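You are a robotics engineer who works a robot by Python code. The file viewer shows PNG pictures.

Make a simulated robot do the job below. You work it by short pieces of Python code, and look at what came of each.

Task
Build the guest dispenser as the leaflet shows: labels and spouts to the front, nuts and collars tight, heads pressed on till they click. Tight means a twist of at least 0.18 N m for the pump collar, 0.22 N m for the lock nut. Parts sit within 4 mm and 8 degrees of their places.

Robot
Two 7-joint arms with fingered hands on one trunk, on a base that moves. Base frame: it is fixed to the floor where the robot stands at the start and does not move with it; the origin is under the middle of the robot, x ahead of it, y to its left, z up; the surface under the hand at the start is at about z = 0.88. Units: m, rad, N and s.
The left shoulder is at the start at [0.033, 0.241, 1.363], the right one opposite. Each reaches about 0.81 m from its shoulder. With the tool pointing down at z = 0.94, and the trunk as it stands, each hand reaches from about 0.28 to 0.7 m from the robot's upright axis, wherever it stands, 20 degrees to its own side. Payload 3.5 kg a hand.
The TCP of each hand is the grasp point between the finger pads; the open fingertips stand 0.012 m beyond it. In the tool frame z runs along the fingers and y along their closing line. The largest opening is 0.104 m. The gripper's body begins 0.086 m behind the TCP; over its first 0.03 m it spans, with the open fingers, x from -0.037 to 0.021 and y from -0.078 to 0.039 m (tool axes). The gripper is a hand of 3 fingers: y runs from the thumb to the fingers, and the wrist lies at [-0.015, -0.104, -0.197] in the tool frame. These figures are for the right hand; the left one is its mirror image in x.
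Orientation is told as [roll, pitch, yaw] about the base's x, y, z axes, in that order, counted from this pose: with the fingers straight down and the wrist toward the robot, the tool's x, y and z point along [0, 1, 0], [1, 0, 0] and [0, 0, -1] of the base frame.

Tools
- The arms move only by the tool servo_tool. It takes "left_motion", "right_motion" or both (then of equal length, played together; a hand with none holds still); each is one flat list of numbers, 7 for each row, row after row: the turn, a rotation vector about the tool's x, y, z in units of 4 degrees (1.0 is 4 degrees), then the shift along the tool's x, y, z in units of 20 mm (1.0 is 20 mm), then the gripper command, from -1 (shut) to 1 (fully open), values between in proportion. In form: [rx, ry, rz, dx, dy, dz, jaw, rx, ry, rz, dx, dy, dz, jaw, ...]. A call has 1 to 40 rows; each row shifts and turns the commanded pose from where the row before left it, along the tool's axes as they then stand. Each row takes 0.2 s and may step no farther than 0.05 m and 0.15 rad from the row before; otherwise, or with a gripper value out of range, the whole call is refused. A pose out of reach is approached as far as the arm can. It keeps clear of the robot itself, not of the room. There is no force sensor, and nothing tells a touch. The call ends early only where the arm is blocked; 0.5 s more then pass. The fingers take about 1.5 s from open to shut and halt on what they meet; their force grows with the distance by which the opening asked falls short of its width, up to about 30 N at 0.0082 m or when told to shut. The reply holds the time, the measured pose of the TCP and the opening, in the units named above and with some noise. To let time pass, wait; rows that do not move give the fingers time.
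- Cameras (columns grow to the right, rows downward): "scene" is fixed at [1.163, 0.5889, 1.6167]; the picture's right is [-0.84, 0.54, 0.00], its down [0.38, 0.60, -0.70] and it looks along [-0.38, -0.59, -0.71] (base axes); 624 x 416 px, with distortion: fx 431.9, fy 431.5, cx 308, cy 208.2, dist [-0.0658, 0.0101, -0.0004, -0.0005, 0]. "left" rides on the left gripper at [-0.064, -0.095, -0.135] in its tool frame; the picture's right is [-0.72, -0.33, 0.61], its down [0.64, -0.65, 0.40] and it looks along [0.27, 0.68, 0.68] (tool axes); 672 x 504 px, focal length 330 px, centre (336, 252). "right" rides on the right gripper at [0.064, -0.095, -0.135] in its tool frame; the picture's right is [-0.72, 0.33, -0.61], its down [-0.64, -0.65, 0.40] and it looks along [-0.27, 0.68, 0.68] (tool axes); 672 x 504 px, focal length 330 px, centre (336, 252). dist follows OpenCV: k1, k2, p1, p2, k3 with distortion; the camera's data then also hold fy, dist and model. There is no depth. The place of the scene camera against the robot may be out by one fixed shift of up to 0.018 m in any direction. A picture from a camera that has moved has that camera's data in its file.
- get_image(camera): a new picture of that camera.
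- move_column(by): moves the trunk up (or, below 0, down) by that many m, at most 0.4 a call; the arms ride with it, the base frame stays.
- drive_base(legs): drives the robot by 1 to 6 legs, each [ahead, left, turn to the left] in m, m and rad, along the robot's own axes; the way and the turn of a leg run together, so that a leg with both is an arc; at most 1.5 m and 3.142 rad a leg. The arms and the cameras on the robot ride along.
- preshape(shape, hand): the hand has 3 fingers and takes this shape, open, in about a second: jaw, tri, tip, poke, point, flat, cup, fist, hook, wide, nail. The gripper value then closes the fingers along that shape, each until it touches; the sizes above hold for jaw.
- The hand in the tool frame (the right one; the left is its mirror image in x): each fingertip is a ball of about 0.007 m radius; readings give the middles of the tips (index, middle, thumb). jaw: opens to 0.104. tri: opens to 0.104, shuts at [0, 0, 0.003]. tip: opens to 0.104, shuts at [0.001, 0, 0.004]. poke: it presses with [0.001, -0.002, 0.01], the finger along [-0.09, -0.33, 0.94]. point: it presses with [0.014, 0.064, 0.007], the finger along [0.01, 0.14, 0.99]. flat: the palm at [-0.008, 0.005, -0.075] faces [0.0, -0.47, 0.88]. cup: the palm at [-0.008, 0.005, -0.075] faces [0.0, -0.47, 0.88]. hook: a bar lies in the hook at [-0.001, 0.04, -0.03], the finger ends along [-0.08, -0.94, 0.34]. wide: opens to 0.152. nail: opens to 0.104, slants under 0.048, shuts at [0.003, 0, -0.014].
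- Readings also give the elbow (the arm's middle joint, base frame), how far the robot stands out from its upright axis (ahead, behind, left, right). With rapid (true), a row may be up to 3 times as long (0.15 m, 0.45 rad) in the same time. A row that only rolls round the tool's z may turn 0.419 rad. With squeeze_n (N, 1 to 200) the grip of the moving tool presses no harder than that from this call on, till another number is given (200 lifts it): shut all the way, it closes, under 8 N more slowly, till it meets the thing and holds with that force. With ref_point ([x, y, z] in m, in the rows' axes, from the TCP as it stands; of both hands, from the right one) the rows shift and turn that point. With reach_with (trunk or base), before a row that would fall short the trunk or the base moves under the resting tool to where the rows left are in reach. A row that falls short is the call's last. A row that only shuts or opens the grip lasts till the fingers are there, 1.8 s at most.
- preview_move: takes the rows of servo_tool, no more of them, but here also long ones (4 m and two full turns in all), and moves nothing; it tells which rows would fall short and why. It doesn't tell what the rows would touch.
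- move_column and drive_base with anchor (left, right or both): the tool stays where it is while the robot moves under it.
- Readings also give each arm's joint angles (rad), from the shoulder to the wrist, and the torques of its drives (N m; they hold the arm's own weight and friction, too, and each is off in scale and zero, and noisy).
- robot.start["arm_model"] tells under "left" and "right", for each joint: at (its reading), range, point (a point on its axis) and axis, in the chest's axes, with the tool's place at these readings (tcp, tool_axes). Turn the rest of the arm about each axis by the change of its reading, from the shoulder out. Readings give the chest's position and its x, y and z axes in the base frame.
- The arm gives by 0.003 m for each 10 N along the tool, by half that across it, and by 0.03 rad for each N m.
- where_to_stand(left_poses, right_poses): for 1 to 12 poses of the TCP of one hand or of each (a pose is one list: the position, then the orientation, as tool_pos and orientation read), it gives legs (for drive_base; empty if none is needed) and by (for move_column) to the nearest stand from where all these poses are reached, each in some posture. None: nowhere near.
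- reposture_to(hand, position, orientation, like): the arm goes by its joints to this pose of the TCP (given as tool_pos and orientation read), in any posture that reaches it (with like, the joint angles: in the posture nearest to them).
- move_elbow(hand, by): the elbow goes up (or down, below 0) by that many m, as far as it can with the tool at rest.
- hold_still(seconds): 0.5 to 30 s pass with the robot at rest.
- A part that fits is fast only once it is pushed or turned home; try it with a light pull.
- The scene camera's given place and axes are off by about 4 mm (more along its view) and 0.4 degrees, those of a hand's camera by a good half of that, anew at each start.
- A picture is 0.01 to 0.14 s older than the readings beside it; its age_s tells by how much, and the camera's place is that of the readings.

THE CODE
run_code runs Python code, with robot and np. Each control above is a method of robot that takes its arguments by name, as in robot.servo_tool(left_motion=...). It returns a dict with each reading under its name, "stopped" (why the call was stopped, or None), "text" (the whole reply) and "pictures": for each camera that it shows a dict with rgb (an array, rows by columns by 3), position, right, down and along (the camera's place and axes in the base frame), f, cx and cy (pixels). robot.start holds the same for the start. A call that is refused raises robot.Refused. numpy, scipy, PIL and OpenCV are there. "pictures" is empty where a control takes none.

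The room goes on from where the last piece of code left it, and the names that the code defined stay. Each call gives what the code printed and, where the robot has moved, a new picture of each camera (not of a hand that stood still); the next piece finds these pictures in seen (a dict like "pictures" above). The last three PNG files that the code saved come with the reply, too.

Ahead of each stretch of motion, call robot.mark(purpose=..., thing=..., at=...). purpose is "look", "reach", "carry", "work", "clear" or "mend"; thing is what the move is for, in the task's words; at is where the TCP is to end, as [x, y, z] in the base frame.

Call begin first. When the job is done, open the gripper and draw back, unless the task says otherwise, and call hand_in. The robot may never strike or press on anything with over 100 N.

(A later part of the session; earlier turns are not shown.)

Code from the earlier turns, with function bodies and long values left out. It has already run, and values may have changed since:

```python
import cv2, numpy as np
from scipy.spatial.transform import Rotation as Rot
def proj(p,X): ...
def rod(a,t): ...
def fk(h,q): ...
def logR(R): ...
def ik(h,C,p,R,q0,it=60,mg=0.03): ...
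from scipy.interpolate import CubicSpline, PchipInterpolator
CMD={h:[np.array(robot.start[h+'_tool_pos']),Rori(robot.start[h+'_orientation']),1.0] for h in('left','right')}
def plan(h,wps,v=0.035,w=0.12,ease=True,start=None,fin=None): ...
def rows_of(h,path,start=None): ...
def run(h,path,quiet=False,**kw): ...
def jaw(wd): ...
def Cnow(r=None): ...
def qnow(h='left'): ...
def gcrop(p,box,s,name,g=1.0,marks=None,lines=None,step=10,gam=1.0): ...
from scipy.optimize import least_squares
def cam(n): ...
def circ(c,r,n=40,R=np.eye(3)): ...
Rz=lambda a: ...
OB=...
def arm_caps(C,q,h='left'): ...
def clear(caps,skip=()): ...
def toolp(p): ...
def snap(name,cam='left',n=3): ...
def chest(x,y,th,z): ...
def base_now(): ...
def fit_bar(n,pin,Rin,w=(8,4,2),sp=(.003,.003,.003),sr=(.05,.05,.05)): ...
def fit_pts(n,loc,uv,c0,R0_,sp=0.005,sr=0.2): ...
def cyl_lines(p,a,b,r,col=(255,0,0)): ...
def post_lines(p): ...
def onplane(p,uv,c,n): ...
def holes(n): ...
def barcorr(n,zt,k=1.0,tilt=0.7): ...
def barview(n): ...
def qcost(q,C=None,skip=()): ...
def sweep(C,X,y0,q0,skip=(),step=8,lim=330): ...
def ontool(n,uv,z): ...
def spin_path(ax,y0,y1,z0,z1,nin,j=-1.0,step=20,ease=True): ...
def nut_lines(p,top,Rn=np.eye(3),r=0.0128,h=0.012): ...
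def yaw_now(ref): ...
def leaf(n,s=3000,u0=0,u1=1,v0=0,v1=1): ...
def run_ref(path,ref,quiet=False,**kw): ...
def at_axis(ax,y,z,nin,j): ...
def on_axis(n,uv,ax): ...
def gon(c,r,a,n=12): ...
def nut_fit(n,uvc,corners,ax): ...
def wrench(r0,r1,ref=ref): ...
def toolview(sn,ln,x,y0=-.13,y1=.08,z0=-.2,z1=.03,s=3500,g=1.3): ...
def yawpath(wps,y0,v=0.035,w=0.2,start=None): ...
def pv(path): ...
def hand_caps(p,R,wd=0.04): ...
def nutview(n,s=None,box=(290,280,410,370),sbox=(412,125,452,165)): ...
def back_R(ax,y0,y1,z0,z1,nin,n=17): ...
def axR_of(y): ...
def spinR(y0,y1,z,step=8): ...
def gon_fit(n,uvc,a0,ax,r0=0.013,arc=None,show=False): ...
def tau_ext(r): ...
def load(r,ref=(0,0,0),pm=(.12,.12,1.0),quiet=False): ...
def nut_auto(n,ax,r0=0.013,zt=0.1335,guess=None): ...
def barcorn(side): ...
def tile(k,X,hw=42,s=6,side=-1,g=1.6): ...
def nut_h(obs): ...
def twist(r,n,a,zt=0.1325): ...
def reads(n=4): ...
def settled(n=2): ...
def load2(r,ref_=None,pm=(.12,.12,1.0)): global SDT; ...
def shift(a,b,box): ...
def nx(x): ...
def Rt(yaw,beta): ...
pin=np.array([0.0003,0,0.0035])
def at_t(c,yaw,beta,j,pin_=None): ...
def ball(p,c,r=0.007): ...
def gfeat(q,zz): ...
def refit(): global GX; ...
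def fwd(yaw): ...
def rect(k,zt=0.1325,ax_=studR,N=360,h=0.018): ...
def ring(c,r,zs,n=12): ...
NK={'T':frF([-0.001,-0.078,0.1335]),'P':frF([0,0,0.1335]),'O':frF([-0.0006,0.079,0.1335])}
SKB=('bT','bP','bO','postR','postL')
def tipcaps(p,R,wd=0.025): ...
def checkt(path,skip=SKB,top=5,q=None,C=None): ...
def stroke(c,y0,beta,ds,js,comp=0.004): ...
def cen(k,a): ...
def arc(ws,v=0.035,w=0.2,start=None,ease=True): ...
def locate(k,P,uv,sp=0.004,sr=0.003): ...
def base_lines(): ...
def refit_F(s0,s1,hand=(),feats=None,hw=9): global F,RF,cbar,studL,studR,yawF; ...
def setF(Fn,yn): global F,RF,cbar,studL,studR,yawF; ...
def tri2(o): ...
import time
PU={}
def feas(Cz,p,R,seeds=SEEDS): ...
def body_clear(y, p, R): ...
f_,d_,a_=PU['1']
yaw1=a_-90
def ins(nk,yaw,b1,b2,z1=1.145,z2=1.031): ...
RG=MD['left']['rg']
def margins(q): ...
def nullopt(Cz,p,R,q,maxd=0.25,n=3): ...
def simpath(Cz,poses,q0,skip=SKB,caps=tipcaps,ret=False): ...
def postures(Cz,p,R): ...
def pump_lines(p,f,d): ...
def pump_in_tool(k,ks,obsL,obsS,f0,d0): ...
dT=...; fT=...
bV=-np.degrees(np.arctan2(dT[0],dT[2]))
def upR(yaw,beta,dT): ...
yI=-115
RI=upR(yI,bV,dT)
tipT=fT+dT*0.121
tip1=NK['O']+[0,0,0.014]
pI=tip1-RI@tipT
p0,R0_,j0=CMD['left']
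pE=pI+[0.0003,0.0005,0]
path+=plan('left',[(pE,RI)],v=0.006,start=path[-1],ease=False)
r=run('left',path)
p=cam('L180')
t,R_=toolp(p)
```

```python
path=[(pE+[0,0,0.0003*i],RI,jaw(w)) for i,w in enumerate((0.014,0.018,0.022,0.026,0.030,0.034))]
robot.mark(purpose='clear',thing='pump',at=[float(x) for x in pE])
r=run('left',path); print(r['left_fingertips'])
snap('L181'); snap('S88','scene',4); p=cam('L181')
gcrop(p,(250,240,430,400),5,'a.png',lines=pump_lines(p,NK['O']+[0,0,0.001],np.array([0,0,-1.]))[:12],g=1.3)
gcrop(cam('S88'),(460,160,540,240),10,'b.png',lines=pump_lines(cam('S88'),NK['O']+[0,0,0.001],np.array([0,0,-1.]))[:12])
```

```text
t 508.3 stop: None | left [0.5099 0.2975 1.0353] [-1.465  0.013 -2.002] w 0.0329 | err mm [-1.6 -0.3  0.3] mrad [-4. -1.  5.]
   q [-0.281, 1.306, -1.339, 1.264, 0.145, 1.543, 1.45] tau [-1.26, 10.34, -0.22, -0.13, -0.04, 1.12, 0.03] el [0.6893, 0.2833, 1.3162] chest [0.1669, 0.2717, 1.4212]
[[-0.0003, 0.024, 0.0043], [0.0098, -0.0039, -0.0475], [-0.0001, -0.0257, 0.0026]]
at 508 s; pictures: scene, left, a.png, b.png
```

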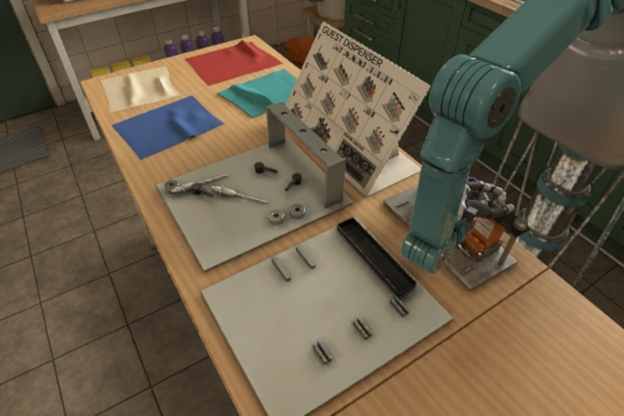

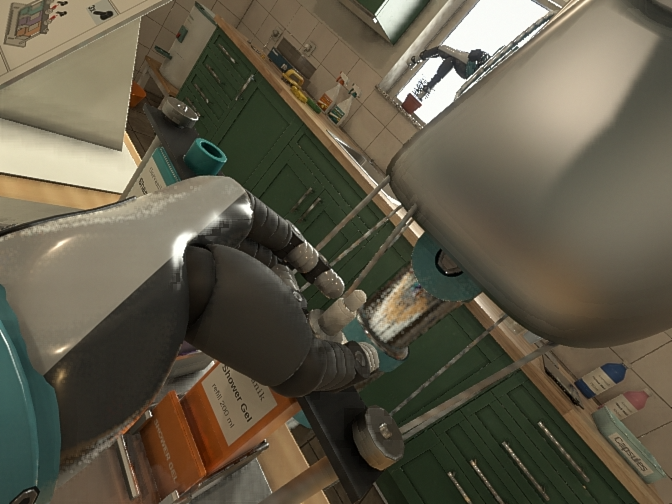

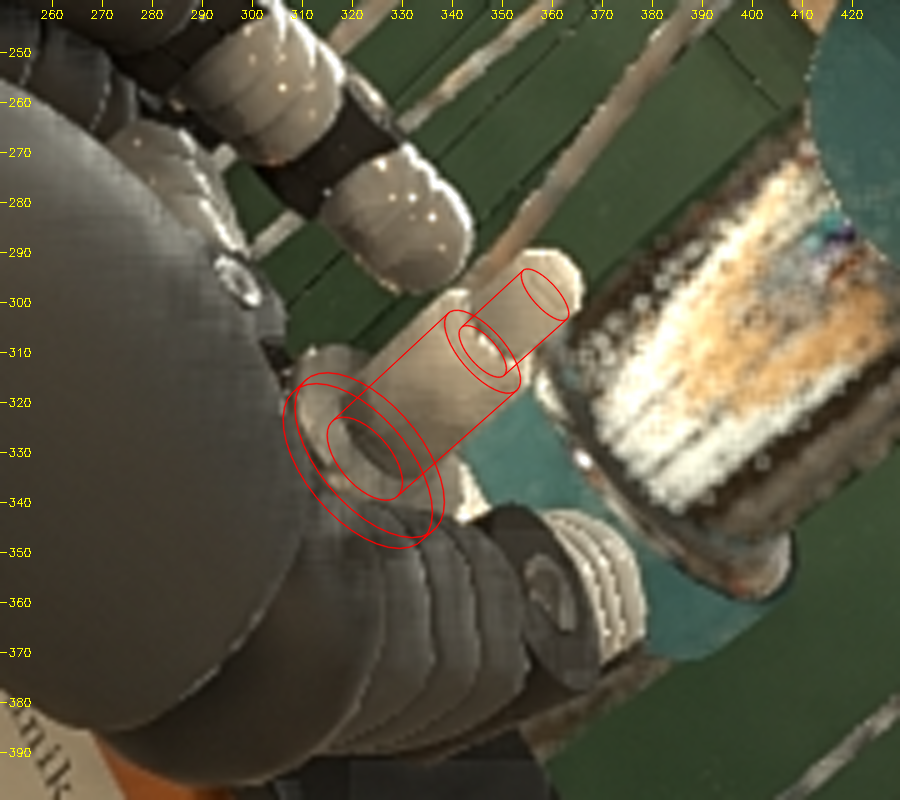

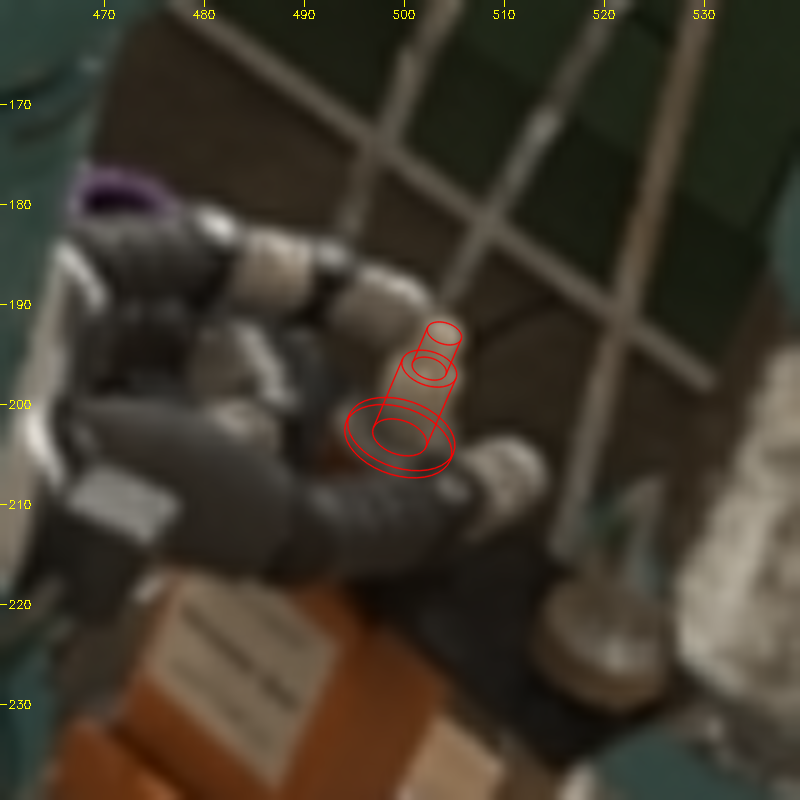

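```python
def add_pump(k): OB['p'+k]=(np.array([NK[k]+[0,0,z_] for z_ in(0.003,0.012,0.02,0.027)]),0.007)
add_pump('O')
f_,d_,a_=PU['2']; g2=f_+d_*0.012; yaw2=a_-90; t0=time.time()
for y,th in((0.03,-1.55),(0.03,-1.25),(-0.06,-1.55),(-0.06,-1.25)):
  for zt in(1.33,1.40):
    Cz=chest(0.167,y,th,zt)
    for b0 in(0,15):
      R=Rt(yaw2,b0); p=np.r_[g2[:2],0.8975]-R@pin
      if np.linalg.norm(p+R@[0.015,-0.104,-0.197]-Cz[0]-Cz[1]@[0.018,0.241,0])>0.575: continue
      for q0 in postures(Cz,p,R):
        m=margins(q0).min(); cl=clear(arm_caps(Cz,q0),SKB)[0]
        if m<0.2 or cl[0]<0.015: continue
        out=[]
        for yw in(-130,-100):
            bv=b0-84; ws=[(p,yaw2,b0,-1),(p+[0,0.0,0.08],yaw2,b0,-1),(np.array([0.80,-0.04,1.12]),-10,b0-15,-1),(np.array([0.68,0.12,1.16]),yw+25,bv+20,-1)]+ins('P',yw,bv,bv)
            s=simpath(Cz,arc(ws,v=0.045,w=0.16),q0,skip=SKB+('nP',)); out.append((yw,s[0],s[1] if len(s)>2 else '',s[2] if len(s)>2 else ''))
        print(y,th,zt,b0,np.round(q0,1),round(m,2),cl[0],out)
print(time.time()-t0)
```

```text
0.03 -1.55 1.33 0 [ 0.3  1.4 -1.   1.1  1.1 -1.2  2.2] 0.8 0.064 [(-130, 'fail 8/32', '', ''), (-100, 'fail 8/29', '', '')]
0.03 -1.55 1.33 0 [ 0.6  1.4 -1.3  1.1 -2.   1.2 -0.9] 0.85 0.064 [(-130, 'fail 8/32', '', ''), (-100, 'fail 8/29', '', '')]
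0.03 -1.55 1.33 15 [ 0.8  0.6  1.4  0.7 -1.4 -1.3  1.1] 0.63 0.034 [(-130, 'fail 31/32', '', ''), (-100, 'fail 17/29', '', '')]
0.03 -1.55 1.33 15 [ 0.9  0.6  1.6  0.7  1.5  1.2 -2.1] 0.63 0.041 [(-130, 'fail 31/32', '', ''), (-100, 'fail 17/29', '', '')]
0.03 -1.55 1.33 15 [ 0.8  1.2 -1.3  0.7  1.2 -1.4  1.8] 0.63 0.081 [(-130, 'fail 8/32', '', ''), (-100, 'fail 9/29', '', '')]
0.03 -1.55 1.33 15 [ 0.9  1.2 -1.6  0.7 -1.8  1.3 -1.4] 0.63 0.083 [(-130, 'fail 8/32', '', ''), (-100, 'fail 9/29', '', '')]
0.03 -1.55 1.4 0 [ 0.4  0.5  1.1  0.8 -0.8 -1.2  1.3] 0.73 0.037 [(-130, 'fail 19/32', '', ''), (-100, 'fail 16/29', '', '')]
0.03 -1.55 1.4 0 [ 0.7  0.4  1.6  0.8  1.8  0.9 -2. ] 0.73 0.045 [(-130, 'fail 6/32', '', ''), (-100, 'fail 7/29', '', '')]
0.03 -1.55 1.4 0 [ 0.2  1.1 -0.6  0.8  0.7 -1.2  2. ] 0.73 0.064 [(-130, 'fail 10/32', '', ''), (-100, 'fail 10/29', '', '')]
0.03 -1.55 1.4 0 [ 0.6  1.2 -1.5  0.8 -1.9  1.  -1. ] 0.73 0.064 [(-130, 'fail 9/32', '', ''), (-100, 'fail 9/29', '', '')]
0.03 -1.25 1.33 0 [ 1.   0.2  1.3  0.8  1.7  1.1 -2. ] 0.6 0.015 [(-130, 'fail 7/32', '', ''), (-100, 'fail 7/29', '', '')]
0.03 -1.25 1.33 0 [ 0.6  0.7 -0.1  0.8 -0.  -1.5  1.6] 0.5 0.037 [(-130, (0.05, 6, 23), 'step 0.48', (-0.037, 'upper', 'leaflet', 5)), (-100, 'fail 27/29', '', '')]
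0.03 -1.25 1.33 0 [ 1.2  1.  -1.7  0.8 -2.1  1.3 -1.1] 0.75 0.064 [(-130, 'fail 13/32', '', ''), (-100, 'fail 13/29', '', '')]
0.03 -1.25 1.33 0 [ 1.   0.9 -1.3  0.8  0.8 -1.4  2. ] 0.65 0.062 [(-130, (0.05, 6, 23), 'step 0.59', (0.006, 'midt', 'bar', 31)), (-100, 'fail 28/29', '', '')]
-0.06 -1.55 1.33 0 [-0.5  0.8  0.7  1.3  0.3 -1.5  1.7] 0.49 0.042 [(-130, 'fail 16/32', '', ''), (-100, 'fail 16/29', '', '')]
-0.06 -1.55 1.33 0 [-0.8  1.1  0.5  1.3 -2.5  1.3 -1.1] 0.38 0.063 [(-130, 'fail 11/32', '', ''), (-100, 'fail 11/29', '', '')]
-0.06 -1.55 1.33 0 [ 0.1  1.6 -1.2  1.3 -1.9  0.9 -0.8] 0.92 0.064 [(-130, 'fail 7/32', '', ''), (-100, 'fail 7/29', '', '')]
-0.06 -1.55 1.33 0 [ 0.3  1.6 -1.3  1.3  1.2 -0.9  2.4] 0.63 0.064 [(-130, 'fail 7/32', '', ''), (-100, 'fail 7/29', '', '')]
-0.06 -1.55 1.33 15 [ 0.3  1.5 -1.1  1.   1.3 -1.2  1.9] 0.82 0.089 [(-130, 'fail 8/32', '', ''), (-100, 'fail 8/29', '', '')]
-0.06 -1.55 1.33 15 [ 0.4  1.5 -1.3  1.  -1.8  1.2 -1.2] 0.83 0.089 [(-130, 'fail 7/32', '', ''), (-100, 'fail 8/29', '', '')]
-0.06 -1.55 1.4 0 [ 0.3  1.4 -1.4  1.1 -2.   0.9 -0.8] 0.89 0.064 [(-130, 'fail 8/32', '', ''), (-100, 'fail 8/29', '', '')]
-0.06 -1.55 1.4 0 [-0.   1.4 -0.9  1.1  1.1 -0.9  2.3] 0.71 0.064 [(-130, 'fail 8/32', '', ''), (-100, 'fail 9/29', '', '')]
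-0.06 -1.55 1.4 15 [ 0.5  0.6  1.4  0.7 -1.  -1.2  1.1] 0.6 0.059 [(-130, 'fail 17/32', '', ''), (-100, 'fail 15/29', '', '')]
-0.06 -1.55 1.4 15 [ 0.6  0.6  1.7  0.7  1.7  1.1 -2.1] 0.6 0.063 [(-130, 'fail 6/32', '', ''), (-100, 'fail 6/29', '', '')]
-0.06 -1.55 1.4 15 [ 0.3  1.2 -0.9  0.7  1.1 -1.2  1.8] 0.6 0.085 [(-130, 'fail 10/32', '', ''), (-100, 'fail 10/29', '', '')]
-0.06 -1.55 1.4 15 [ 0.5  1.2 -1.4  0.7 -1.8  1.1 -1.3] 0.6 0.087 [(-130, 'fail 9/32', '', ''), (-100, 'fail 9/29', '', '')]
-0.06 -1.25 1.33 0 [ 0.7  1.2 -1.2  1.2  0.8 -1.3  2.1] 0.69 0.064 [(-130, 'fail 22/32', '', ''), (-100, 'fail 20/29', '', '')]
-0.06 -1.25 1.33 0 [ 1.   1.3 -1.6  1.2 -2.2  1.2 -1. ] 0.69 0.064 [(-130, 'fail 21/32', '', ''), (-100, 'fail 20/29', '', '')]
-0.06 -1.25 1.33 15 [ 0.9  0.3  1.2  0.8 -1.4 -1.3  1. ] 0.72 0.026 [(-130, (0.03, 3, 31), 'step 0.50', (-0.011, 'upper', 'leaflet', 5)), (-100, 'fail 20/29', '', '')]
-0.06 -1.25 1.33 15 [ 1.   0.3  1.5  0.8  1.4  1.1 -2.2] 0.7 0.039 [(-130, (0.03, 3, 31), 'step 0.38', (0.018, 'midt', 'bar', 31)), (-100, 'fail 20/29', '', '')]
-0.06 -1.25 1.33 15 [ 1.   1.  -1.5  0.8  1.  -1.4  1.8] 0.6 0.081 [(-130, 'fail 10/32', '', ''), (-100, 'fail 10/29', '', '')]
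-0.06 -1.25 1.33 15 [ 1.1  1.  -1.7  0.8 -2.   1.4 -1.3] 0.65 0.083 [(-130, 'fail 10/32', '', ''), (-100, 'fail 10/29', '', '')]
-0.06 -1.25 1.4 0 [ 0.5  1.  -0.8  0.8  0.6 -1.2  2. ] 0.78 0.063 [(-130, (0.05, 6, 22), 'step 0.32', (0.006, 'midt', 'bar', 31)), (-100, 'fail 20/29', '', '')]
-0.06 -1.25 1.4 0 [ 0.8  0.2  1.4  0.8  1.8  0.9 -2. ] 0.64 0.039 [(-130, 'fail 6/32', '', ''), (-100, 'fail 6/29', '', '')]
-0.06 -1.25 1.4 0 [ 0.9  1.  -1.7  0.8 -2.1  1.  -1. ] 0.77 0.064 [(-130, 'fail 22/32', '', ''), (-100, 'fail 20/29', '', '')]
19.15250253677368
at 508 s; pictures: none, as the robot has not moved
```

```python
def trial(g,yaw,b0,yb,zt_pick,zt_hi,y_ins=0.276,nk='O',yw=-115,mid=None,th=-1.554,zg=0.8975,show_=True):
    R=Rt(yaw,b0); p=np.r_[g[:2],zg]-R@pin; hov=p+[0,y_ins-yb,0.04+zt_hi-zt_pick]
    Ci=chest(0.167,y_ins,-1.554,zt_hi); s0=ins(nk,yw,-84,-84); q0=nullopt(Ci,s0[1][0],Rt(yw,-84),ik('left',Ci,s0[1][0],Rt(yw,-84),qnow())[0])
    ws=[s0[1],s0[0],(np.array([0.66,y_ins-0.04,1.15]),yw+10,-62,-1),((hov+[0.70,y_ins-0.04,1.16])/2 if mid is None else mid,(yw+yaw)/2+5,-20,-1),(hov,yaw,b0,-1)]
    s=simpath(Ci,arc(ws,v=0.045,w=0.16),q0,skip=SKB+('n'+nk,'p'+nk))
    if len(s)<3: return s
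    Cp=chest(0.167,yb,th,zt_pick); s2=simpath(Cp,[(p+[0,0,h],R,-1) for h in(0.04,0.02,0)],s[3]); return s,s2
for yb in(0.03,-0.06):
  for ztp,zth in((1.34,1.46),(1.38,1.48),(1.34,1.50)):
    for b0 in(0,10):
        print(yb,ztp,zth,b0,trial(g2,yaw2,b0,yb,ztp,zth,y_ins=0.20,nk='P'))
```

```text
0.03 1.34 1.46 0 ('fail 23/29', array([-1.12,  2.34, -0.83,  1.78,  2.83,  0.45,  1.15]))
0.03 1.34 1.46 10 ('fail 22/29', array([-1.12,  2.36, -0.84,  1.83,  2.83,  0.52,  1.05]))
0.03 1.38 1.48 0 ('fail 22/29', array([-1.12,  2.18, -0.75,  1.76,  2.83,  0.6 ,  0.92]))
0.03 1.38 1.48 10 ('fail 22/29', array([-1.12,  2.22, -0.76,  1.73,  2.83,  0.49,  0.93]))
0.03 1.34 1.5 0 ('fail 23/29', array([-1.12,  2.31, -0.81,  1.75,  2.83,  0.43,  1.12]))
0.03 1.34 1.5 10 ('fail 22/29', array([-1.12,  2.31, -0.81,  1.79,  2.83,  0.5 ,  1.01]))
-0.06 1.34 1.46 0 ('fail 24/29', array([-1.12,  2.25, -0.89,  1.78,  2.83,  0.44,  1.18]))
-0.06 1.34 1.46 10 ('fail 23/29', array([-1.12,  2.27, -0.9 ,  1.82,  2.83,  0.49,  1.07]))
-0.06 1.38 1.48 0 ('fail 23/29', array([-1.12,  2.1 , -0.82,  1.76,  2.83,  0.58,  0.97]))
-0.06 1.38 1.48 10 ('fail 22/29', array([-1.12,  2.12, -0.83,  1.8 ,  2.83,  0.64,  0.87]))
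-0.06 1.34 1.5 0 ('fail 24/29', array([-1.12,  2.23, -0.88,  1.75,  2.83,  0.43,  1.16]))
-0.06 1.34 1.5 10 ('fail 23/29', array([-1.12,  2.24, -0.88,  1.79,  2.83,  0.47,  1.05]))
at 508 s; pictures: none, as the robot has not moved
```

```python
def ins_opts(nk,yb,th,zt,bv,yaws):
    Ci=chest(0.167,yb,th,zt); out=[]
    for yw in yaws:
        (p1,_,_,_),(p2,_,_,_)=ins(nk,yw,bv,bv,z1=1.147,z2=1.0335); R=Rt(yw,bv)
        if clear(tipcaps(p2,R,0.034),SKB+('n'+nk,))[0][0]<0.003 or body_clear(yb,p1,R)<0.16: continue
        if np.linalg.norm(p2+R@[0.015,-0.104,-0.197]-Ci[0]-Ci[1]@[0.018,0.241,0])>0.575: continue
        for q in postures(Ci,p1,R):
            if margins(q).min()<0.2: continue
            s=simpath(Ci,[(p1+(p2-p1)*u,R,-1) for u in np.linspace(0,1,5)],q,skip=SKB+('n'+nk,))
            if len(s)>2 and s[0][0]>0.2 and s[2][0]>0.002: out.append((yw,q,s[0][0],s[2]))
    return out
t0=time.time(); IO={}
for nk,yb,th,zt in(('P',0.20,-1.554,1.44),('P',0.03,-1.3,1.42),('T',0.03,-1.3,1.42),('T',0.12,-1.554,1.44)):
    IO[(nk,yb,th,zt)]=o=ins_opts(nk,yb,th,zt,-76,range(-160,41,20)); print(nk,yb,th,zt)
    for x in o: print('   ',x[0],np.round(x[1],1),x[2],x[3][:3])
print(time.time()-t0)
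```

```text
P 0.2 -1.554 1.44
    -160 [ 0.6  1.6 -1.7  1.9  2.5 -1.4 -1.2] 0.34 (0.003, 'midt', 'nT')
    -160 [ 0.   1.7 -1.2  1.9 -0.6  1.4  1.9] 0.51 (0.003, 'midt', 'nT')
    -140 [-0.   1.7 -1.4  1.8 -0.2  1.3  1.6] 0.59 (0.012, 'midt', 'nT')
    -120 [-0.1  1.7 -1.6  1.8  0.1  1.4  1.3] 0.6 (0.017, 'midt', 'bar')
    -100 [-0.2  1.7 -1.7  1.7  0.5  1.5  1.1] 0.5 (0.022, 'idx2', 'bar')
    -100 [-0.6  1.7 -1.4  1.7 -2.6 -1.5 -2.1] 0.23 (0.022, 'idx2', 'bar')
    -80 [-0.4  1.6 -1.7  1.7  0.8  1.7  0.9] 0.32 (0.02, 'th', 'bar')
    -80 [-0.4  1.6 -1.7  1.7 -2.4 -1.7 -2.3] 0.32 (0.02, 'th', 'bar')
P 0.03 -1.3 1.42
    -160 [ 0.1  1.8 -1.4  2.   2.3 -1.4 -1.4] 0.38 (0.003, 'midt', 'nT')
    -160 [-0.1  1.8 -1.2  2.  -0.8  1.4  1.8] 0.38 (0.003, 'midt', 'nT')
    -140 [ 0.7  1.8 -2.   1.8  2.5 -1.5 -1.5] 0.21 (0.012, 'midt', 'nT')
    -140 [-0.1  1.8 -1.4  1.8 -0.5  1.3  1.5] 0.55 (0.012, 'midt', 'nT')
    -120 [-0.1  1.8 -1.6  1.7 -0.1  1.4  1.2] 0.53 (0.017, 'midt', 'bar')
    -100 [-0.3  1.7 -1.8  1.6  0.3  1.6  1. ] 0.38 (0.022, 'idx2', 'bar')
T 0.03 -1.3 1.42
    -140 [ 0.9  1.8 -2.   1.9  2.5 -1.5 -1.2] 0.24 (0.01, 'fore', 'beam')
    -140 [-0.   1.8 -1.2  1.9 -0.5  1.4  1.7] 0.5 (0.01, 'fore', 'beam')
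    -120 [-0.1  1.8 -1.4  1.8 -0.1  1.4  1.5] 0.59 (0.017, 'midt', 'bar')
    -100 [-0.1  1.8 -1.7  1.8  0.2  1.4  1.2] 0.55 (0.021, 'th', 'bar')
    -80 [-0.2  1.7 -1.8  1.7  0.6  1.6  1. ] 0.41 (0.02, 'th', 'bar')
    -80 [-0.5  1.7 -1.6  1.7 -2.6 -1.6 -2.2] 0.3 (0.02, 'th', 'bar')
    -60 [-0.4  1.6 -1.8  1.8  0.8  1.8  0.8] 0.21 (0.018, 'th', 'nP')
    -60 [-0.4  1.6 -1.8  1.8 -2.3 -1.8 -2.3] 0.21 (0.018, 'th', 'nP')
T 0.12 -1.554 1.44
    -140 [-0.   1.7 -1.4  1.8 -0.2  1.3  1.6] 0.57 (0.01, 'fore', 'beam')
    -120 [-0.1  1.7 -1.6  1.8  0.1  1.3  1.3] 0.62 (0.017, 'midt', 'bar')
    -100 [-0.2  1.7 -1.7  1.7  0.5  1.5  1. ] 0.52 (0.021, 'th', 'bar')
    -100 [-0.6  1.7 -1.4  1.7 -2.6 -1.5 -2.1] 0.23 (0.021, 'th', 'bar')
    -80 [-0.4  1.6 -1.7  1.8  0.8  1.7  0.9] 0.33 (0.02, 'th', 'bar')
    -80 [-0.4  1.6 -1.7  1.8 -2.4 -1.7 -2.3] 0.33 (0.02, 'th', 'bar')
7.522210121154785
at 508 s; pictures: none, as the robot has not moved
```

```python
def fkw(Cz,q): t,R,P,A=fk('left',q); return Cz[0]+Cz[1]@t,Cz[1]@R
def jpath(Cz,qs,v=0.04,w=0.14,j=-1,via=None):
    """smooth path through postures, as poses; via: (fraction, offset) lifts the middle"""
    qs=np.array(qs); s=np.r_[0,np.cumsum(np.linalg.norm(np.diff(qs,axis=0),axis=1))]; f=PchipInterpolator(s/s[-1],qs); U=np.linspace(0,1,200)
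    P=[fkw(Cz,f(u)) for u in U]
    if via is not None: P=[(p+np.array(via)*np.sin(np.pi*u)**2,R) for (p,R),u in zip(P,U)]
    c=np.r_[0,np.cumsum([max(np.linalg.norm(b[0]-a[0])/v,np.linalg.norm(logR(a[1].T@b[1]))/w) for a,b in zip(P,P[1:])])]
    n=int(np.ceil(c[-1]))+1; d=np.ones(n); d[0]=0.55; d[-1]=0.45; idx=np.searchsorted(c,np.cumsum(d)/d.sum()*c[-1]-1e-9).clip(0,199)
    return [(P[i][0],P[i][1],j) for i in idx]
def pump_clear(path,fT,dT,skip=()):
    out=(9,)
    for i,(p,R,j) in enumerate(path):
        a,b=p+R@(fT-dT*0.029),p+R@(fT+dT*0.121); out=min(out,clear([('pump',a,b,0.004)],skip)[0]+(i,),(round(float(min(a[2],b[2])-0.8902),3),'pump','tray',i))
    return out
for yb,th,zt in((-0.04,-1.3,1.39),(0.0,-1.35,1.37),(-0.04,-1.4,1.39)):
  Cz=chest(0.167,yb,th,zt)
  for b0 in(0,10):
    R=Rt(yaw2,b0); p=np.r_[g2[:2],0.8975]-R@pin
    ps=[q for q in postures(Cz,p,R) if q[5]<0 and q[2]<0.3]
    if not ps: print(yb,th,zt,b0,'no pick'); continue
    qa=ps[0]; s=simpath(Cz,[(p+[0,0,h],R,-1) for h in(0,.03,.06,.09)],qa); 
    if len(s)<3: print(s); continue
    io=[x for x in ins_opts('P',yb,th,zt,b0-84,(-140,-125,-110)) if x[1][5]>0 and abs(x[1][4])<1.5]
    print(yb,th,zt,b0,np.round(qa,1),s[:3])
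    for yw,qb,m,cl in io:
        pa=jpath(Cz,[s[3],qb],via=(0,0,0.06)); print('    ',yw,m,len(pa),simpath(Cz,pa,s[3])[:3],pump_clear(pa[:-2],fT,rod([0,1,0],-np.radians(b0))@dT,SKB))
```

```text
-0.04 -1.3 1.39 0 [ 0.5  1.  -0.9  0.9  0.7 -1.2  2. ] ((0.65, 6, 3), 'step 0.15', (0.064, 'fore', 'beam', 0))
     -140 0.55 27 ((0.6, 6, 26), 'step 0.33', (-0.017, 'palm2', 'beam', 16)) (-0.003, 'pump', 'legL', 17)
     -125 0.41 26 ((0.48, 6, 25), 'step 0.36', (-0.018, 'palm2', 'beam', 16)) (-0.007, 'pump', 'legL', 15)
     -110 0.22 25 ((0.31, 6, 24), 'step 0.52', (-0.019, 'palm', 'legL', 14)) (-0.021, 'pump', 'tray', 15)
-0.04 -1.3 1.39 10 [ 0.7  0.9 -1.   0.5  0.7 -1.3  1.7] ((0.42, 4, 0), 'step 0.25', (0.074, 'fore', 'beam', 0))
     -140 0.54 27 ((0.54, 4, 26), 'step 0.26', (-0.014, 'th', 'legL', 15)) (-0.007, 'pump', 'legL', 16)
     -125 0.58 26 ((0.6, 6, 25), 'step 0.25', (-0.019, 'palm', 'legL', 16)) (-0.008, 'pump', 'tray', 16)
     -110 0.4 26 ((0.42, 6, 25), 'step 0.50', (-0.011, 'palm', 'legL', 15)) (-0.027, 'pump', 'tray', 15)
0.0 -1.35 1.37 0 [ 0.6  1.1 -1.   0.9  0.8 -1.3  2.1] ((0.61, 6, 3), 'step 0.13', (0.064, 'fore', 'beam', 0))
     -140 0.54 27 ((0.54, 4, 26), 'step 0.34', (-0.017, 'palm2', 'beam', 16)) (-0.001, 'pump', 'legL', 16)
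     -125 0.47 26 ((0.5, 6, 25), 'step 0.37', (-0.019, 'palm', 'beam', 15)) (-0.005, 'pump', 'legL', 15)
     -110 0.3 26 ((0.34, 6, 25), 'step 0.29', (-0.016, 'palm', 'legL', 15)) (-0.024, 'pump', 'tray', 15)
0.0 -1.35 1.37 10 [ 0.7  0.7 -0.   0.5 -0.1 -1.4  1.5] ((0.33, 6, 3), 'step 0.27', (0.064, 'fore', 'beam', 0))
     -140 0.45 32 ('fail 27/32', array([-1.12,  0.59,  0.85,  1.85,  1.73, -1.98, -1.09])) (-0.007, 'pump', 'legL', 22)
     -125 0.6 31 ((0.43, 6, 0), 'step 0.30', (-0.019, 'palm2', 'beam', 20)) (-0.022, 'pump', 'tray', 21)
     -110 0.44 30 ((0.44, 6, 0), 'step 0.28', (-0.019, 'palm', 'legL', 18)) (-0.048, 'pump', 'tray', 19)
-0.04 -1.4 1.39 0 [ 0.2  1.1 -0.6  1.   0.7 -1.2  2. ] ((0.73, 6, 3), 'step 0.19', (0.064, 'fore', 'beam', 0))
     -140 0.59 27 ((0.67, 4, 15), 'step 0.31', (-0.02, 'palm2', 'beam', 17)) (-0.006, 'pump', 'legL', 16)
     -125 0.4 26 ((0.49, 6, 25), 'step 0.36', (-0.019, 'palm', 'beam', 15)) (-0.005, 'pump', 'tray', 16)
-0.04 -1.4 1.39 10 [ 0.6  1.1 -1.1  0.7  1.  -1.2  1.9] ((0.62, 6, 3), 'step 0.18', (0.079, 'fore', 'beam', 0))
     -140 0.58 28 ((0.58, 4, 27), 'step 0.31', (-0.019, 'palm2', 'beam', 18)) (-0.004, 'pump', 'legL', 16)
     -125 0.57 27 ((0.61, 6, 26), 'step 0.27', (-0.019, 'palm', 'beam', 16)) (-0.01, 'pump', 'tray', 17)
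     -110 0.34 26 ((0.37, 6, 25), 'step 0.20', (-0.018, 'palm', 'legL', 15)) (-0.031, 'pump', 'tray', 16)
at 508 s; pictures: none, as the robot has not moved
```

```python
def mixpath(Cz,qa,qb,mids,v=0.04,w=0.14,j=-1,Ra=None,Rb=None,pa=None,pb=None):
    U=np.linspace(0,1,200); Q=[fkw(Cz,qa+(qb-qa)*u) for u in U]
    pts=np.array([Q[0][0] if pa is None else pa]+[m[1] for m in mids]+[Q[-1][0] if pb is None else pb]); f=PchipInterpolator([0]+[m[0] for m in mids]+[1],pts)
    ea=np.zeros(3) if Ra is None else logR(Q[0][1].T@Ra); eb=np.zeros(3) if Rb is None else logR(Q[-1][1].T@Rb)
    P=[(f(u),R@Rot.from_rotvec(ea*(1-u)+eb*u).as_matrix()) for (p,R),u in zip(Q,U)]
    c=np.r_[0,np.cumsum([max(np.linalg.norm(b[0]-a[0])/v,np.linalg.norm(logR(a[1].T@b[1]))/w) for a,b in zip(P,P[1:])])]
    n=int(np.ceil(c[-1]))+1; d=np.ones(n); d[0]=0.55; d[-1]=0.45; idx=np.searchsorted(c,np.cumsum(d)/d.sum()*c[-1]-1e-9).clip(0,199)
    return [(P[i][0],P[i][1],j) for i in idx]
yb,th,zt=-0.04,-1.4,1.39; Cz=chest(0.167,yb,th,zt); b0=8
R=Rt(yaw2,b0); p=np.r_[g2[:2],0.8975]-R@pin
qa=[q for q in postures(Cz,p,R) if q[5]<0 and q[2]<0.3][0]; s=simpath(Cz,[(p+[0,0,h],R,-1) for h in(0,.03)],qa); qa2=s[3]; print(np.round(qa,2),s)
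yw,qb,m,cl=[x for x in ins_opts('P',yb,th,zt,b0-84,(-128,)) if x[1][5]>0 and abs(x[1][4])<1.5][0]; print(np.round(qb,2),m,cl)
dT2=rod([0,1,0],-np.radians(b0))@dT
for mids in([(0.25,(0.90,-0.10,1.04)),(0.5,(0.84,0.02,1.11)),(0.75,(0.68,0.16,1.15))],[(0.2,(0.90,-0.11,1.05)),(0.5,(0.80,0.03,1.14)),(0.75,(0.66,0.16,1.16))]):
    pa=mixpath(Cz,qa2,qb,mids); print(len(pa),simpath(Cz,pa,qa2),pump_clear(pa[:-2],fT,dT2,SKB))
    # the way there, empty
    print('  back',simpath(Cz,pa[::-1],qb))
```

```text
[ 0.52  1.09 -0.99  0.76  0.89 -1.24  1.9 ] ((0.71, 4, 0), 'step 0.16', (0.076, 'fore', 'beam', 0), array([ 0.61,  1.21, -1.17,  0.92,  1.01, -1.27,  1.97]))
[-0.36  1.73 -1.78  1.66 -0.07  1.38  0.82] 0.58 (0.015, 'midt', 'bar', 4)
27 ((0.08, 5, 26), 'step 0.45', (0.099, 'fore', 'beam', 0), array([ 0.64,  1.89, -2.48,  1.66,  2.78, -1.44, -2.04])) (0.04, 'pump', 'tray', 0)
  back ((0.33, 2, 12), 'step 0.37', (0.099, 'fore', 'beam', 26), array([ 0.54,  1.29, -1.12,  1.06,  0.97, -1.26,  1.98]))
27 ((0.08, 5, 26), 'step 0.49', (0.103, 'fore', 'beam', 0), array([ 0.64,  1.89, -2.48,  1.66,  2.79, -1.44, -2.04])) (0.045, 'pump', 'tray', 0)
  back ((0.18, 2, 14), 'step 0.34', (0.103, 'fore', 'beam', 26), array([ 0.54,  1.31, -1.12,  1.09,  0.98, -1.26,  1.98]))
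at 508 s; pictures: none, as the robot has not moved
```

```python
STAND2=(0.167,-0.04,-1.4)
def to_cur(p,R,stand):
    b=base_now(); D=Rz(b[2]-stand[2]); return D@(np.array(p)-[stand[0],stand[1],0])+[b[0],b[1],0],D@R
R2=Rt(yaw2,8); p2=np.r_[g2[:2],0.8975]-R2@pin
ph,Rh=to_cur(p2+[0,0,0.075],R2,STAND2); C=Cnow(); print(ph)
p0,R0_,j0=CMD['left']; back=-R0_[:,2]*[1,1,0]
pa=plan('left',[(p0+back*0.03+[0,0,0.012],R0_,jaw(0.034)),(p0+back*0.07+[0,0,0.06],R0_,jaw(0.034))],v=0.02,ease=False)
s=simpath(C,pa,qnow(),skip=SKB); print(s)
qh=min(postures(C,ph,Rh),key=lambda q:abs(q-qa2).max()); print(np.round(qh,2))
pb=mixpath(C,s[3],qh,[(0.3,(0.70,0.33,1.13)),(0.6,(0.83,0.22,1.08))],pa=pa[-1][0],Ra=pa[-1][1],pb=ph,Rb=Rh,j=jaw(0.026))
print(len(pa+pb),simpath(C,pb,s[3]),pv(pa+pb))
```

```text
[0.8822 0.0373 0.9759]
((0.29, 6, 4), 'step 0.06', (0.025, 'idx2', 'pO', 0), array([-0.23,  1.48, -1.35,  1.25,  0.18,  1.72,  1.53]))
[ 0.67  1.23 -1.22  0.94  1.02 -1.3   1.96]
28 ('fail 18/23', array([-1.12,  2.28, -0.77,  1.66,  2.83,  0.29,  1.06])) left hand would fall short: row 24, 25, 26, 27, 28 (row 24: joint 1, 5 at its end (1 is at the shoulder); short by 0.012 m and 0.052 rad; another posture of the arm reach
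at 508 s; pictures: scene
```

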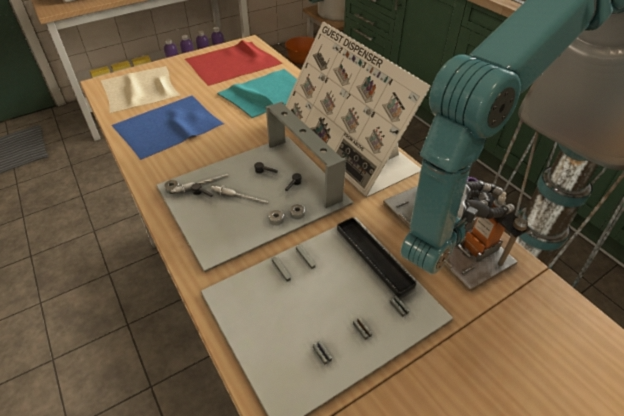

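```python
import inspect
print(SKB)
print({k:(v[0].min(0),v[0].max(0),v[1]) for k,v in OB.items()})
s=snap('S89','scene',4)
gcrop(s,(0,0,624,416),2,'a.png',step=50)
l=snap('L182','left',3)
gcrop(l,(0,0,672,504),1.6,'b.png',step=50)
```

```text
('bT', 'bP', 'bO', 'postR', 'postL')
{'postR': (array([0.499 , 0.0826, 0.89  ]), array([0.499 , 0.0826, 1.025 ]), 0.007), 'postL': (array([0.5176, 0.352 , 0.89  ]), array([0.5176, 0.352 , 1.025 ]), 0.007), 'leaflet': (array([ 0.467 , -0.4115,  0.885 ]), array([0.626 , 0.0255, 1.143 ]), 0.002), 'beam': (array([ 0.679, -0.279,  1.014]), array([0.731, 0.008, 1.014]), 0.004), 'legL': (array([0.684, 0.003, 0.89 ]), array([0.731, 0.003, 1.014]), 0.005), 'legR': (array([ 0.679, -0.274,  0.89 ]), array([ 0.726, -0.274,  1.014]), 0.005), 'bT': (array([0.5024, 0.1403, 0.89  ]), array([0.5024, 0.1403, 1.    ]), 0.03), 'bP': (array([0.5078, 0.2181, 0.89  ]), array([0.5078, 0.2181, 1.    ]), 0.03), 'bO': (array([0.5132, 0.2959, 0.89  ]), array([0.5132, 0.2959, 1.    ]), 0.03), 'nT': (array([0.4904, 0.1294, 1.012 ]), array([0.5124, 0.1514, 1.0212]), 0.001), 'nP': (array([0.4968, 0.2071, 1.012 ]), array([0.5188, 0.2291, 1.0212]), 0.001), 'nO': (array([0.5017, 0.286 , 1.012 ]), array([0.5237, 0.308 , 1.0212]), 0.001), 'bar': (array([0.4783, 0.0711, 1.0067]), array([0.5374, 0.3651, 1.0067]), 0.001), 'pO': (array([0.5127, 0.297 , 1.0252]), array([0.5127, 0.297 , 1.0492]), 0.007)}
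at 508 s; pictures: a.png, b.png
```

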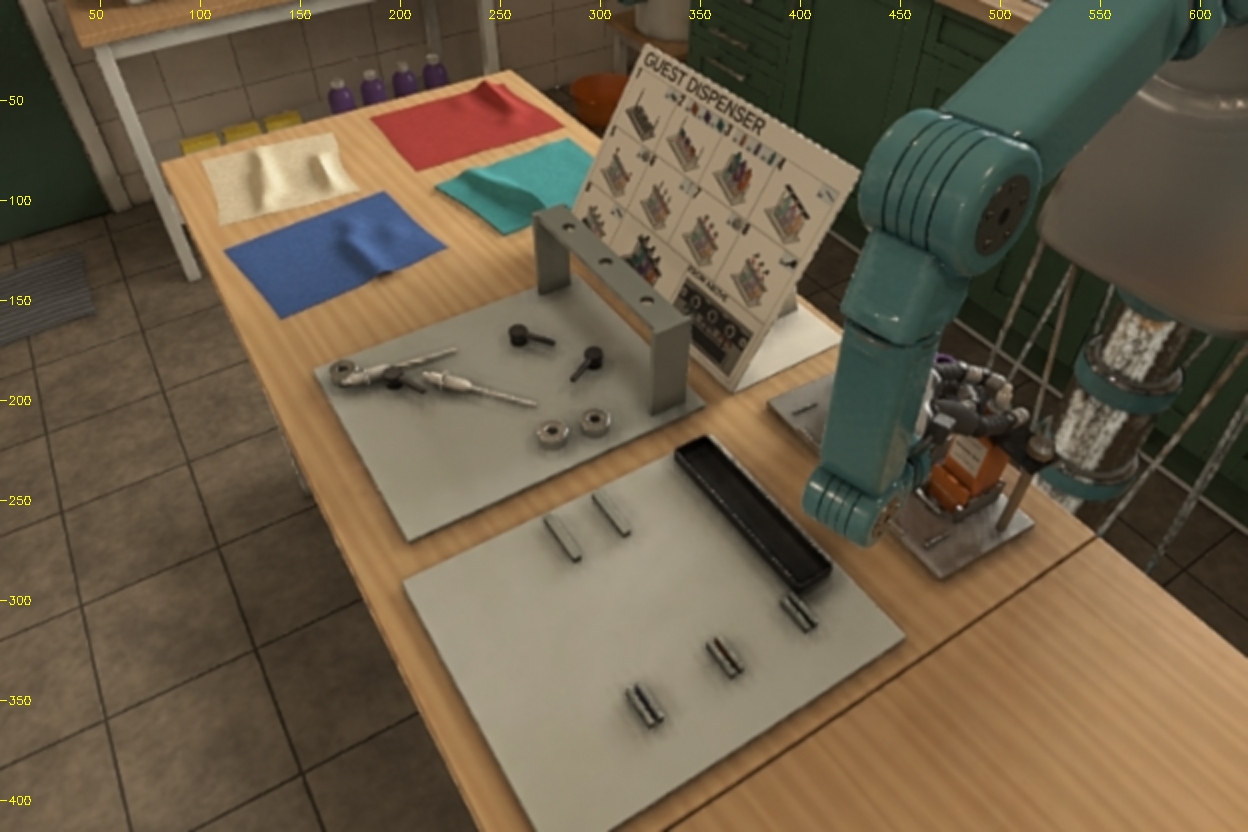

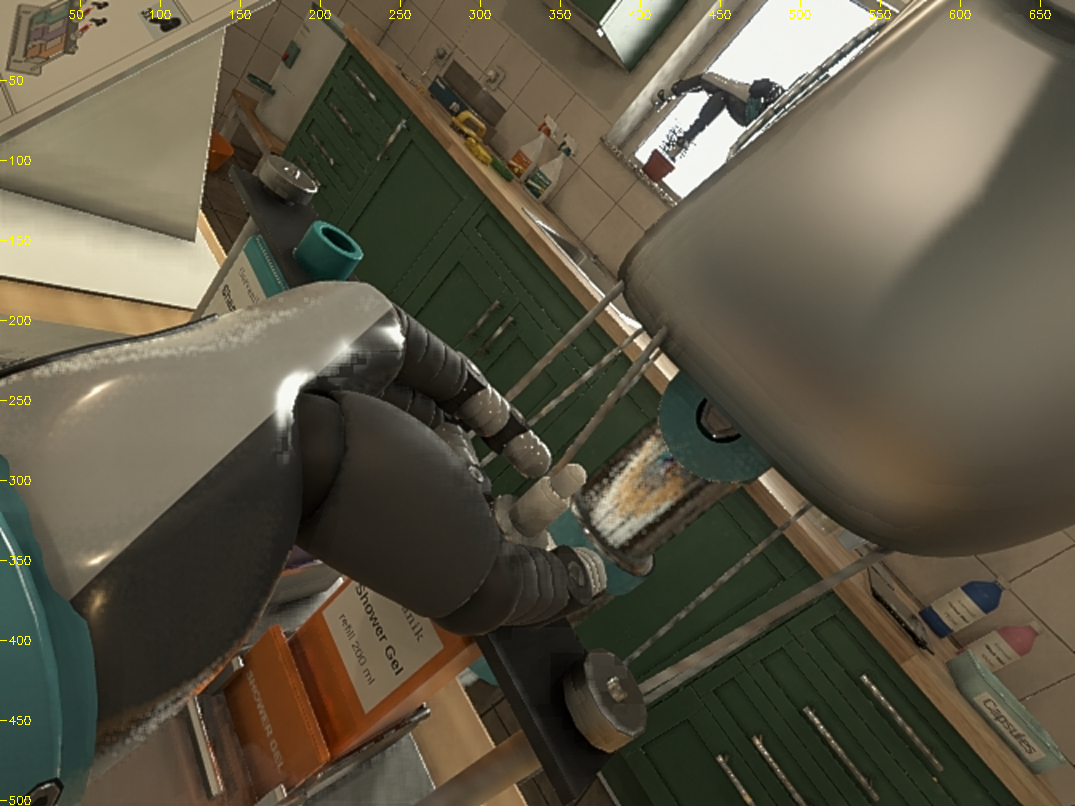

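```python
print(np.round(RG,2))
print('pa',[np.round(x[0],3) for x in pa])
print('ph',ph,'qh',np.round(qh,2)); print('p2',p2,'yaw2',yaw2,STAND2)
Cz=Cnow(); print(simpath(Cz,pa,qnow()))
qa=simpath(Cz,pa,qnow())[-1]
def jl(Cz,qa,qb,n=11,skip=()):
    w=(9,)
    for u in np.linspace(0,1,n):
        q=qa+(qb-qa)*u; p,R=fkw(Cz,q); c=clear(tipcaps(p,R,0.034)+arm_caps(Cz,q),skip)[0]
        print('  u %.1f'%u,np.round(p,3),'z axis',np.round(R[:,2],2),c)
jl(Cz,np.array(qa),np.array(qh))
```

```text
[[-1.15  2.97]
 [-0.4   2.57]
 [-2.57  2.57]
 [ 0.03  2.4 ]
 [-2.86  2.86]
 [-2.01  2.01]
 [-3.    3.  ]]
pa [array([0.528, 0.29 , 1.041]), array([0.542, 0.283, 1.05 ]), array([0.555, 0.278, 1.062]), array([0.566, 0.272, 1.077]), array([0.575, 0.268, 1.095])]
ph [0.8822 0.0373 0.9759] qh [ 0.67  1.23 -1.22  0.94  1.02 -1.3   1.96]
p2 [ 0.9103 -0.1664  0.9009] yaw2 40.21983977820773 (0.167, -0.04, -1.4)
((0.29, 6, 4), 'step 0.06', (0.025, 'idx2', 'pO', 0), array([-0.23,  1.48, -1.35,  1.25,  0.18,  1.72,  1.53]))
  u 0.0 [0.574 0.268 1.096] z axis [-0.9   0.42 -0.1 ] (0.079, 'idx2', 'bP')
  u 0.1 [0.588 0.211 1.027] z axis [-0.88  0.31 -0.36] (0.055, 'idx2', 'bP')
  u 0.2 [0.623 0.149 0.972] z axis [-0.8   0.18 -0.58] (0.083, 'palm', 'beam')
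  u 0.3 [0.672 0.089 0.934] z axis [-0.67  0.05 -0.74] (0.026, 'idx', 'legL')
  u 0.4 [0.73  0.04  0.913] z axis [-0.52 -0.06 -0.85] (0.006, 'idx2', 'legL')
  u 0.5 [0.788 0.007 0.907] z axis [-0.35 -0.13 -0.93] (0.037, 'th', 'legL')
  u 0.6 [ 0.84  -0.009  0.911] z axis [-0.21 -0.15 -0.97] (0.036, 'cam', 'beam')
  u 0.7 [ 0.879 -0.01   0.921] z axis [-0.09 -0.13 -0.99] (0.055, 'cam', 'beam')
  u 0.8 [0.899 0.002 0.936] z axis [-0.03 -0.07 -1.  ] (0.078, 'fore', 'legL')
  u 0.9 [0.9   0.019 0.954] z axis [-0.02  0.02 -1.  ] (0.088, 'wrist', 'beam')
  u 1.0 [0.882 0.037 0.976] z axis [-0.07  0.12 -0.99] (0.097, 'body', 'legL')
at 508 s; pictures: none, as the robot has not moved
```

```python
def flip(q): q=np.array(q,float); return np.r_[q[:4],q[4]-np.pi*np.sign(q[4]),-q[5],q[6]-np.pi*np.sign(q[6])]
def wpath(Cz,qa,qb,mids,q6mid=0.6,v=0.04,w=0.14,j=-1,Ra=None,Rb=None,pa=None,pb=None,ja=None,ease=(0.55,0.45)):
    """like mixpath, but the wrist bend dips to q6mid half way; q5/q7 move evenly in the plane of the bend"""
    qa=np.array(qa,float); qb=np.array(qb,float); U=np.linspace(0,1,300); Q=[]
    a=qa[5]*np.array([np.cos(qa[4]),np.sin(qa[4])]); b=qb[5]*np.array([np.cos(qb[4]),np.sin(qb[4])]); m5=(qa[4]+qb[4])/2; m=q6mid*np.array([np.cos(m5),np.sin(m5)]); c=2*m-(a+b)/2
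    B=np.array([(1-u)**2*a+2*u*(1-u)*c+u*u*b for u in U]); q5=np.unwrap(np.arctan2(B[:,1],B[:,0])); q5+=qa[4]-q5[0]
    for u,bb,f5 in zip(U,B,q5):
        q=qa+(qb-qa)*u; q[4]=f5; q[5]=np.linalg.norm(bb); q[6]=qa[6]+(f5-qa[4])*0+0
        # roll: keep q5+q7 (or the difference) linear
        s=SG; q[6]=((qa[6]+s*qa[4])*(1-u)+(qb[6]+s*qb[4])*u)-s*f5
        Q.append(fkw(Cz,q))
    pts=np.array([Q[0][0] if pa is None else pa]+[m[1] for m in mids]+[Q[-1][0] if pb is None else pb]); f=PchipInterpolator([0]+[m[0] for m in mids]+[1],pts)
    ea=np.zeros(3) if Ra is None else logR(Q[0][1].T@Ra); eb=np.zeros(3) if Rb is None else logR(Q[-1][1].T@Rb)
    ja=j if ja is None else ja
    P=[(f(u),R@Rot.from_rotvec(ea*(1-u)+eb*u).as_matrix(),ja+(j-ja)*u) for (p,R),u in zip(Q,U)]
    c=np.r_[0,np.cumsum([max(np.linalg.norm(b[0]-a[0])/v,np.linalg.norm(logR(a[1].T@b[1]))/w) for a,b in zip(P,P[1:])])]
    n=int(np.ceil(c[-1]))+1; d=np.ones(n); d[0]=ease[0]; d[-1]=ease[1]; idx=np.searchsorted(c,np.cumsum(d)/d.sum()*c[-1]-1e-9).clip(0,299)
    return [P[i] for i in idx]
# sign relation of q5 and q7 at q6=0
q=np.array([0,1,-1,1,0.,0,0]); t,R0_,P,A=fk('left',q); print(A[4]@A[6]); SG=np.sign(A[4]@A[6])
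qf=flip(qh); print(qf, fkw(Cz,qf)[0], fkw(Cz,np.array(qh))[0], margins(qf))
for q6m in(0.4,0.6,0.8):
    pb=wpath(Cz,qa,qf,[(0.3,(0.69,0.21,1.13)),(0.65,(0.83,0.11,1.08))],q6m,j=jaw(0.026),ja=jaw(0.034),Ra=pa[-1][1],Rb=Rh,pa=pa[-1][0],pb=ph,ease=(1,0.45))
    print(q6m,len(pb),simpath(Cz,pa+pb,qnow()),pv(pa+pb))
```

```text
0.9999999981708332
[ 0.6664  1.2311 -1.2177  0.9399 -2.1192  1.2952 -1.1791] [0.8822 0.0373 0.9759] [0.8822 0.0373 0.9759] [1.8183 1.3345 1.3479 0.8899 0.7432 0.712  1.8228]
Traceback (most recent call last):
  File "code282", line 25, in <module>
    print(q6m,len(pb),simpath(Cz,pa+pb,qnow()),pv(pa+pb))
                                               ~~^^^^^^^
  File "code141", line 2, in pv
    tx=robot.preview_move(left_motion=rows_of('left',path))['text']; return tx.split('\n')[0][:170]
       ~~~~~~~~~~~~~~~~~~^^^^^^^^^^^^^^^^^^^^^^^^^^^^^^^^^^
Refused: motion must be a list of 7 to 280 entries
at 508 s; pictures: none, as the robot has not moved
```

```python
for q6m in(0.25,0.4,0.6):
    pb=wpath(Cz,qa,qf,[(0.3,(0.69,0.21,1.13)),(0.65,(0.83,0.11,1.08))],q6m,w=0.145,v=0.045,j=jaw(0.026),ja=jaw(0.034),Ra=pa[-1][1],Rb=Rh,pa=pa[-1][0],pb=ph,ease=(1,0.45))
    print(q6m,len(pb),simpath(Cz,pa+pb,qnow()))
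    if len(pa+pb)<=40: print(robot.preview_move(left_motion=rows_of('left',pa+pb))['text'][:400])
```

```text
0.25 39 ('fail 38/44', array([-1.12,  2.25, -0.47,  1.55,  1.41, -0.37, -2.97]))
0.4 37 ((0.26, 2, 19), 'step 0.33', (0.025, 'idx2', 'pO', 0), array([ 0.89,  1.24, -1.57,  0.94, -1.98,  1.23, -1.14]))
0.6 35 ((0.29, 6, 4), 'step 0.22', (0.025, 'idx2', 'pO', 0), array([ 0.89,  1.24, -1.58,  0.94, -1.98,  1.23, -1.14]))
left hand would fall short: row 38, 39, 40 (row 38: joint 1 at its end (1 is at the shoulder); short by 0.016 m and 0.157 rad; another posture of the arm reaches the last pose; with reach_with the robot looks for a place from which the rows are in reach)
left fingertips at the last pose, as now bent (base frame): [[0.901, 0.05, 0.971], [0.876, 0.037, 1.023], [0.859, 0.024, 0.972]]
at 508 s; pictures: scene
```

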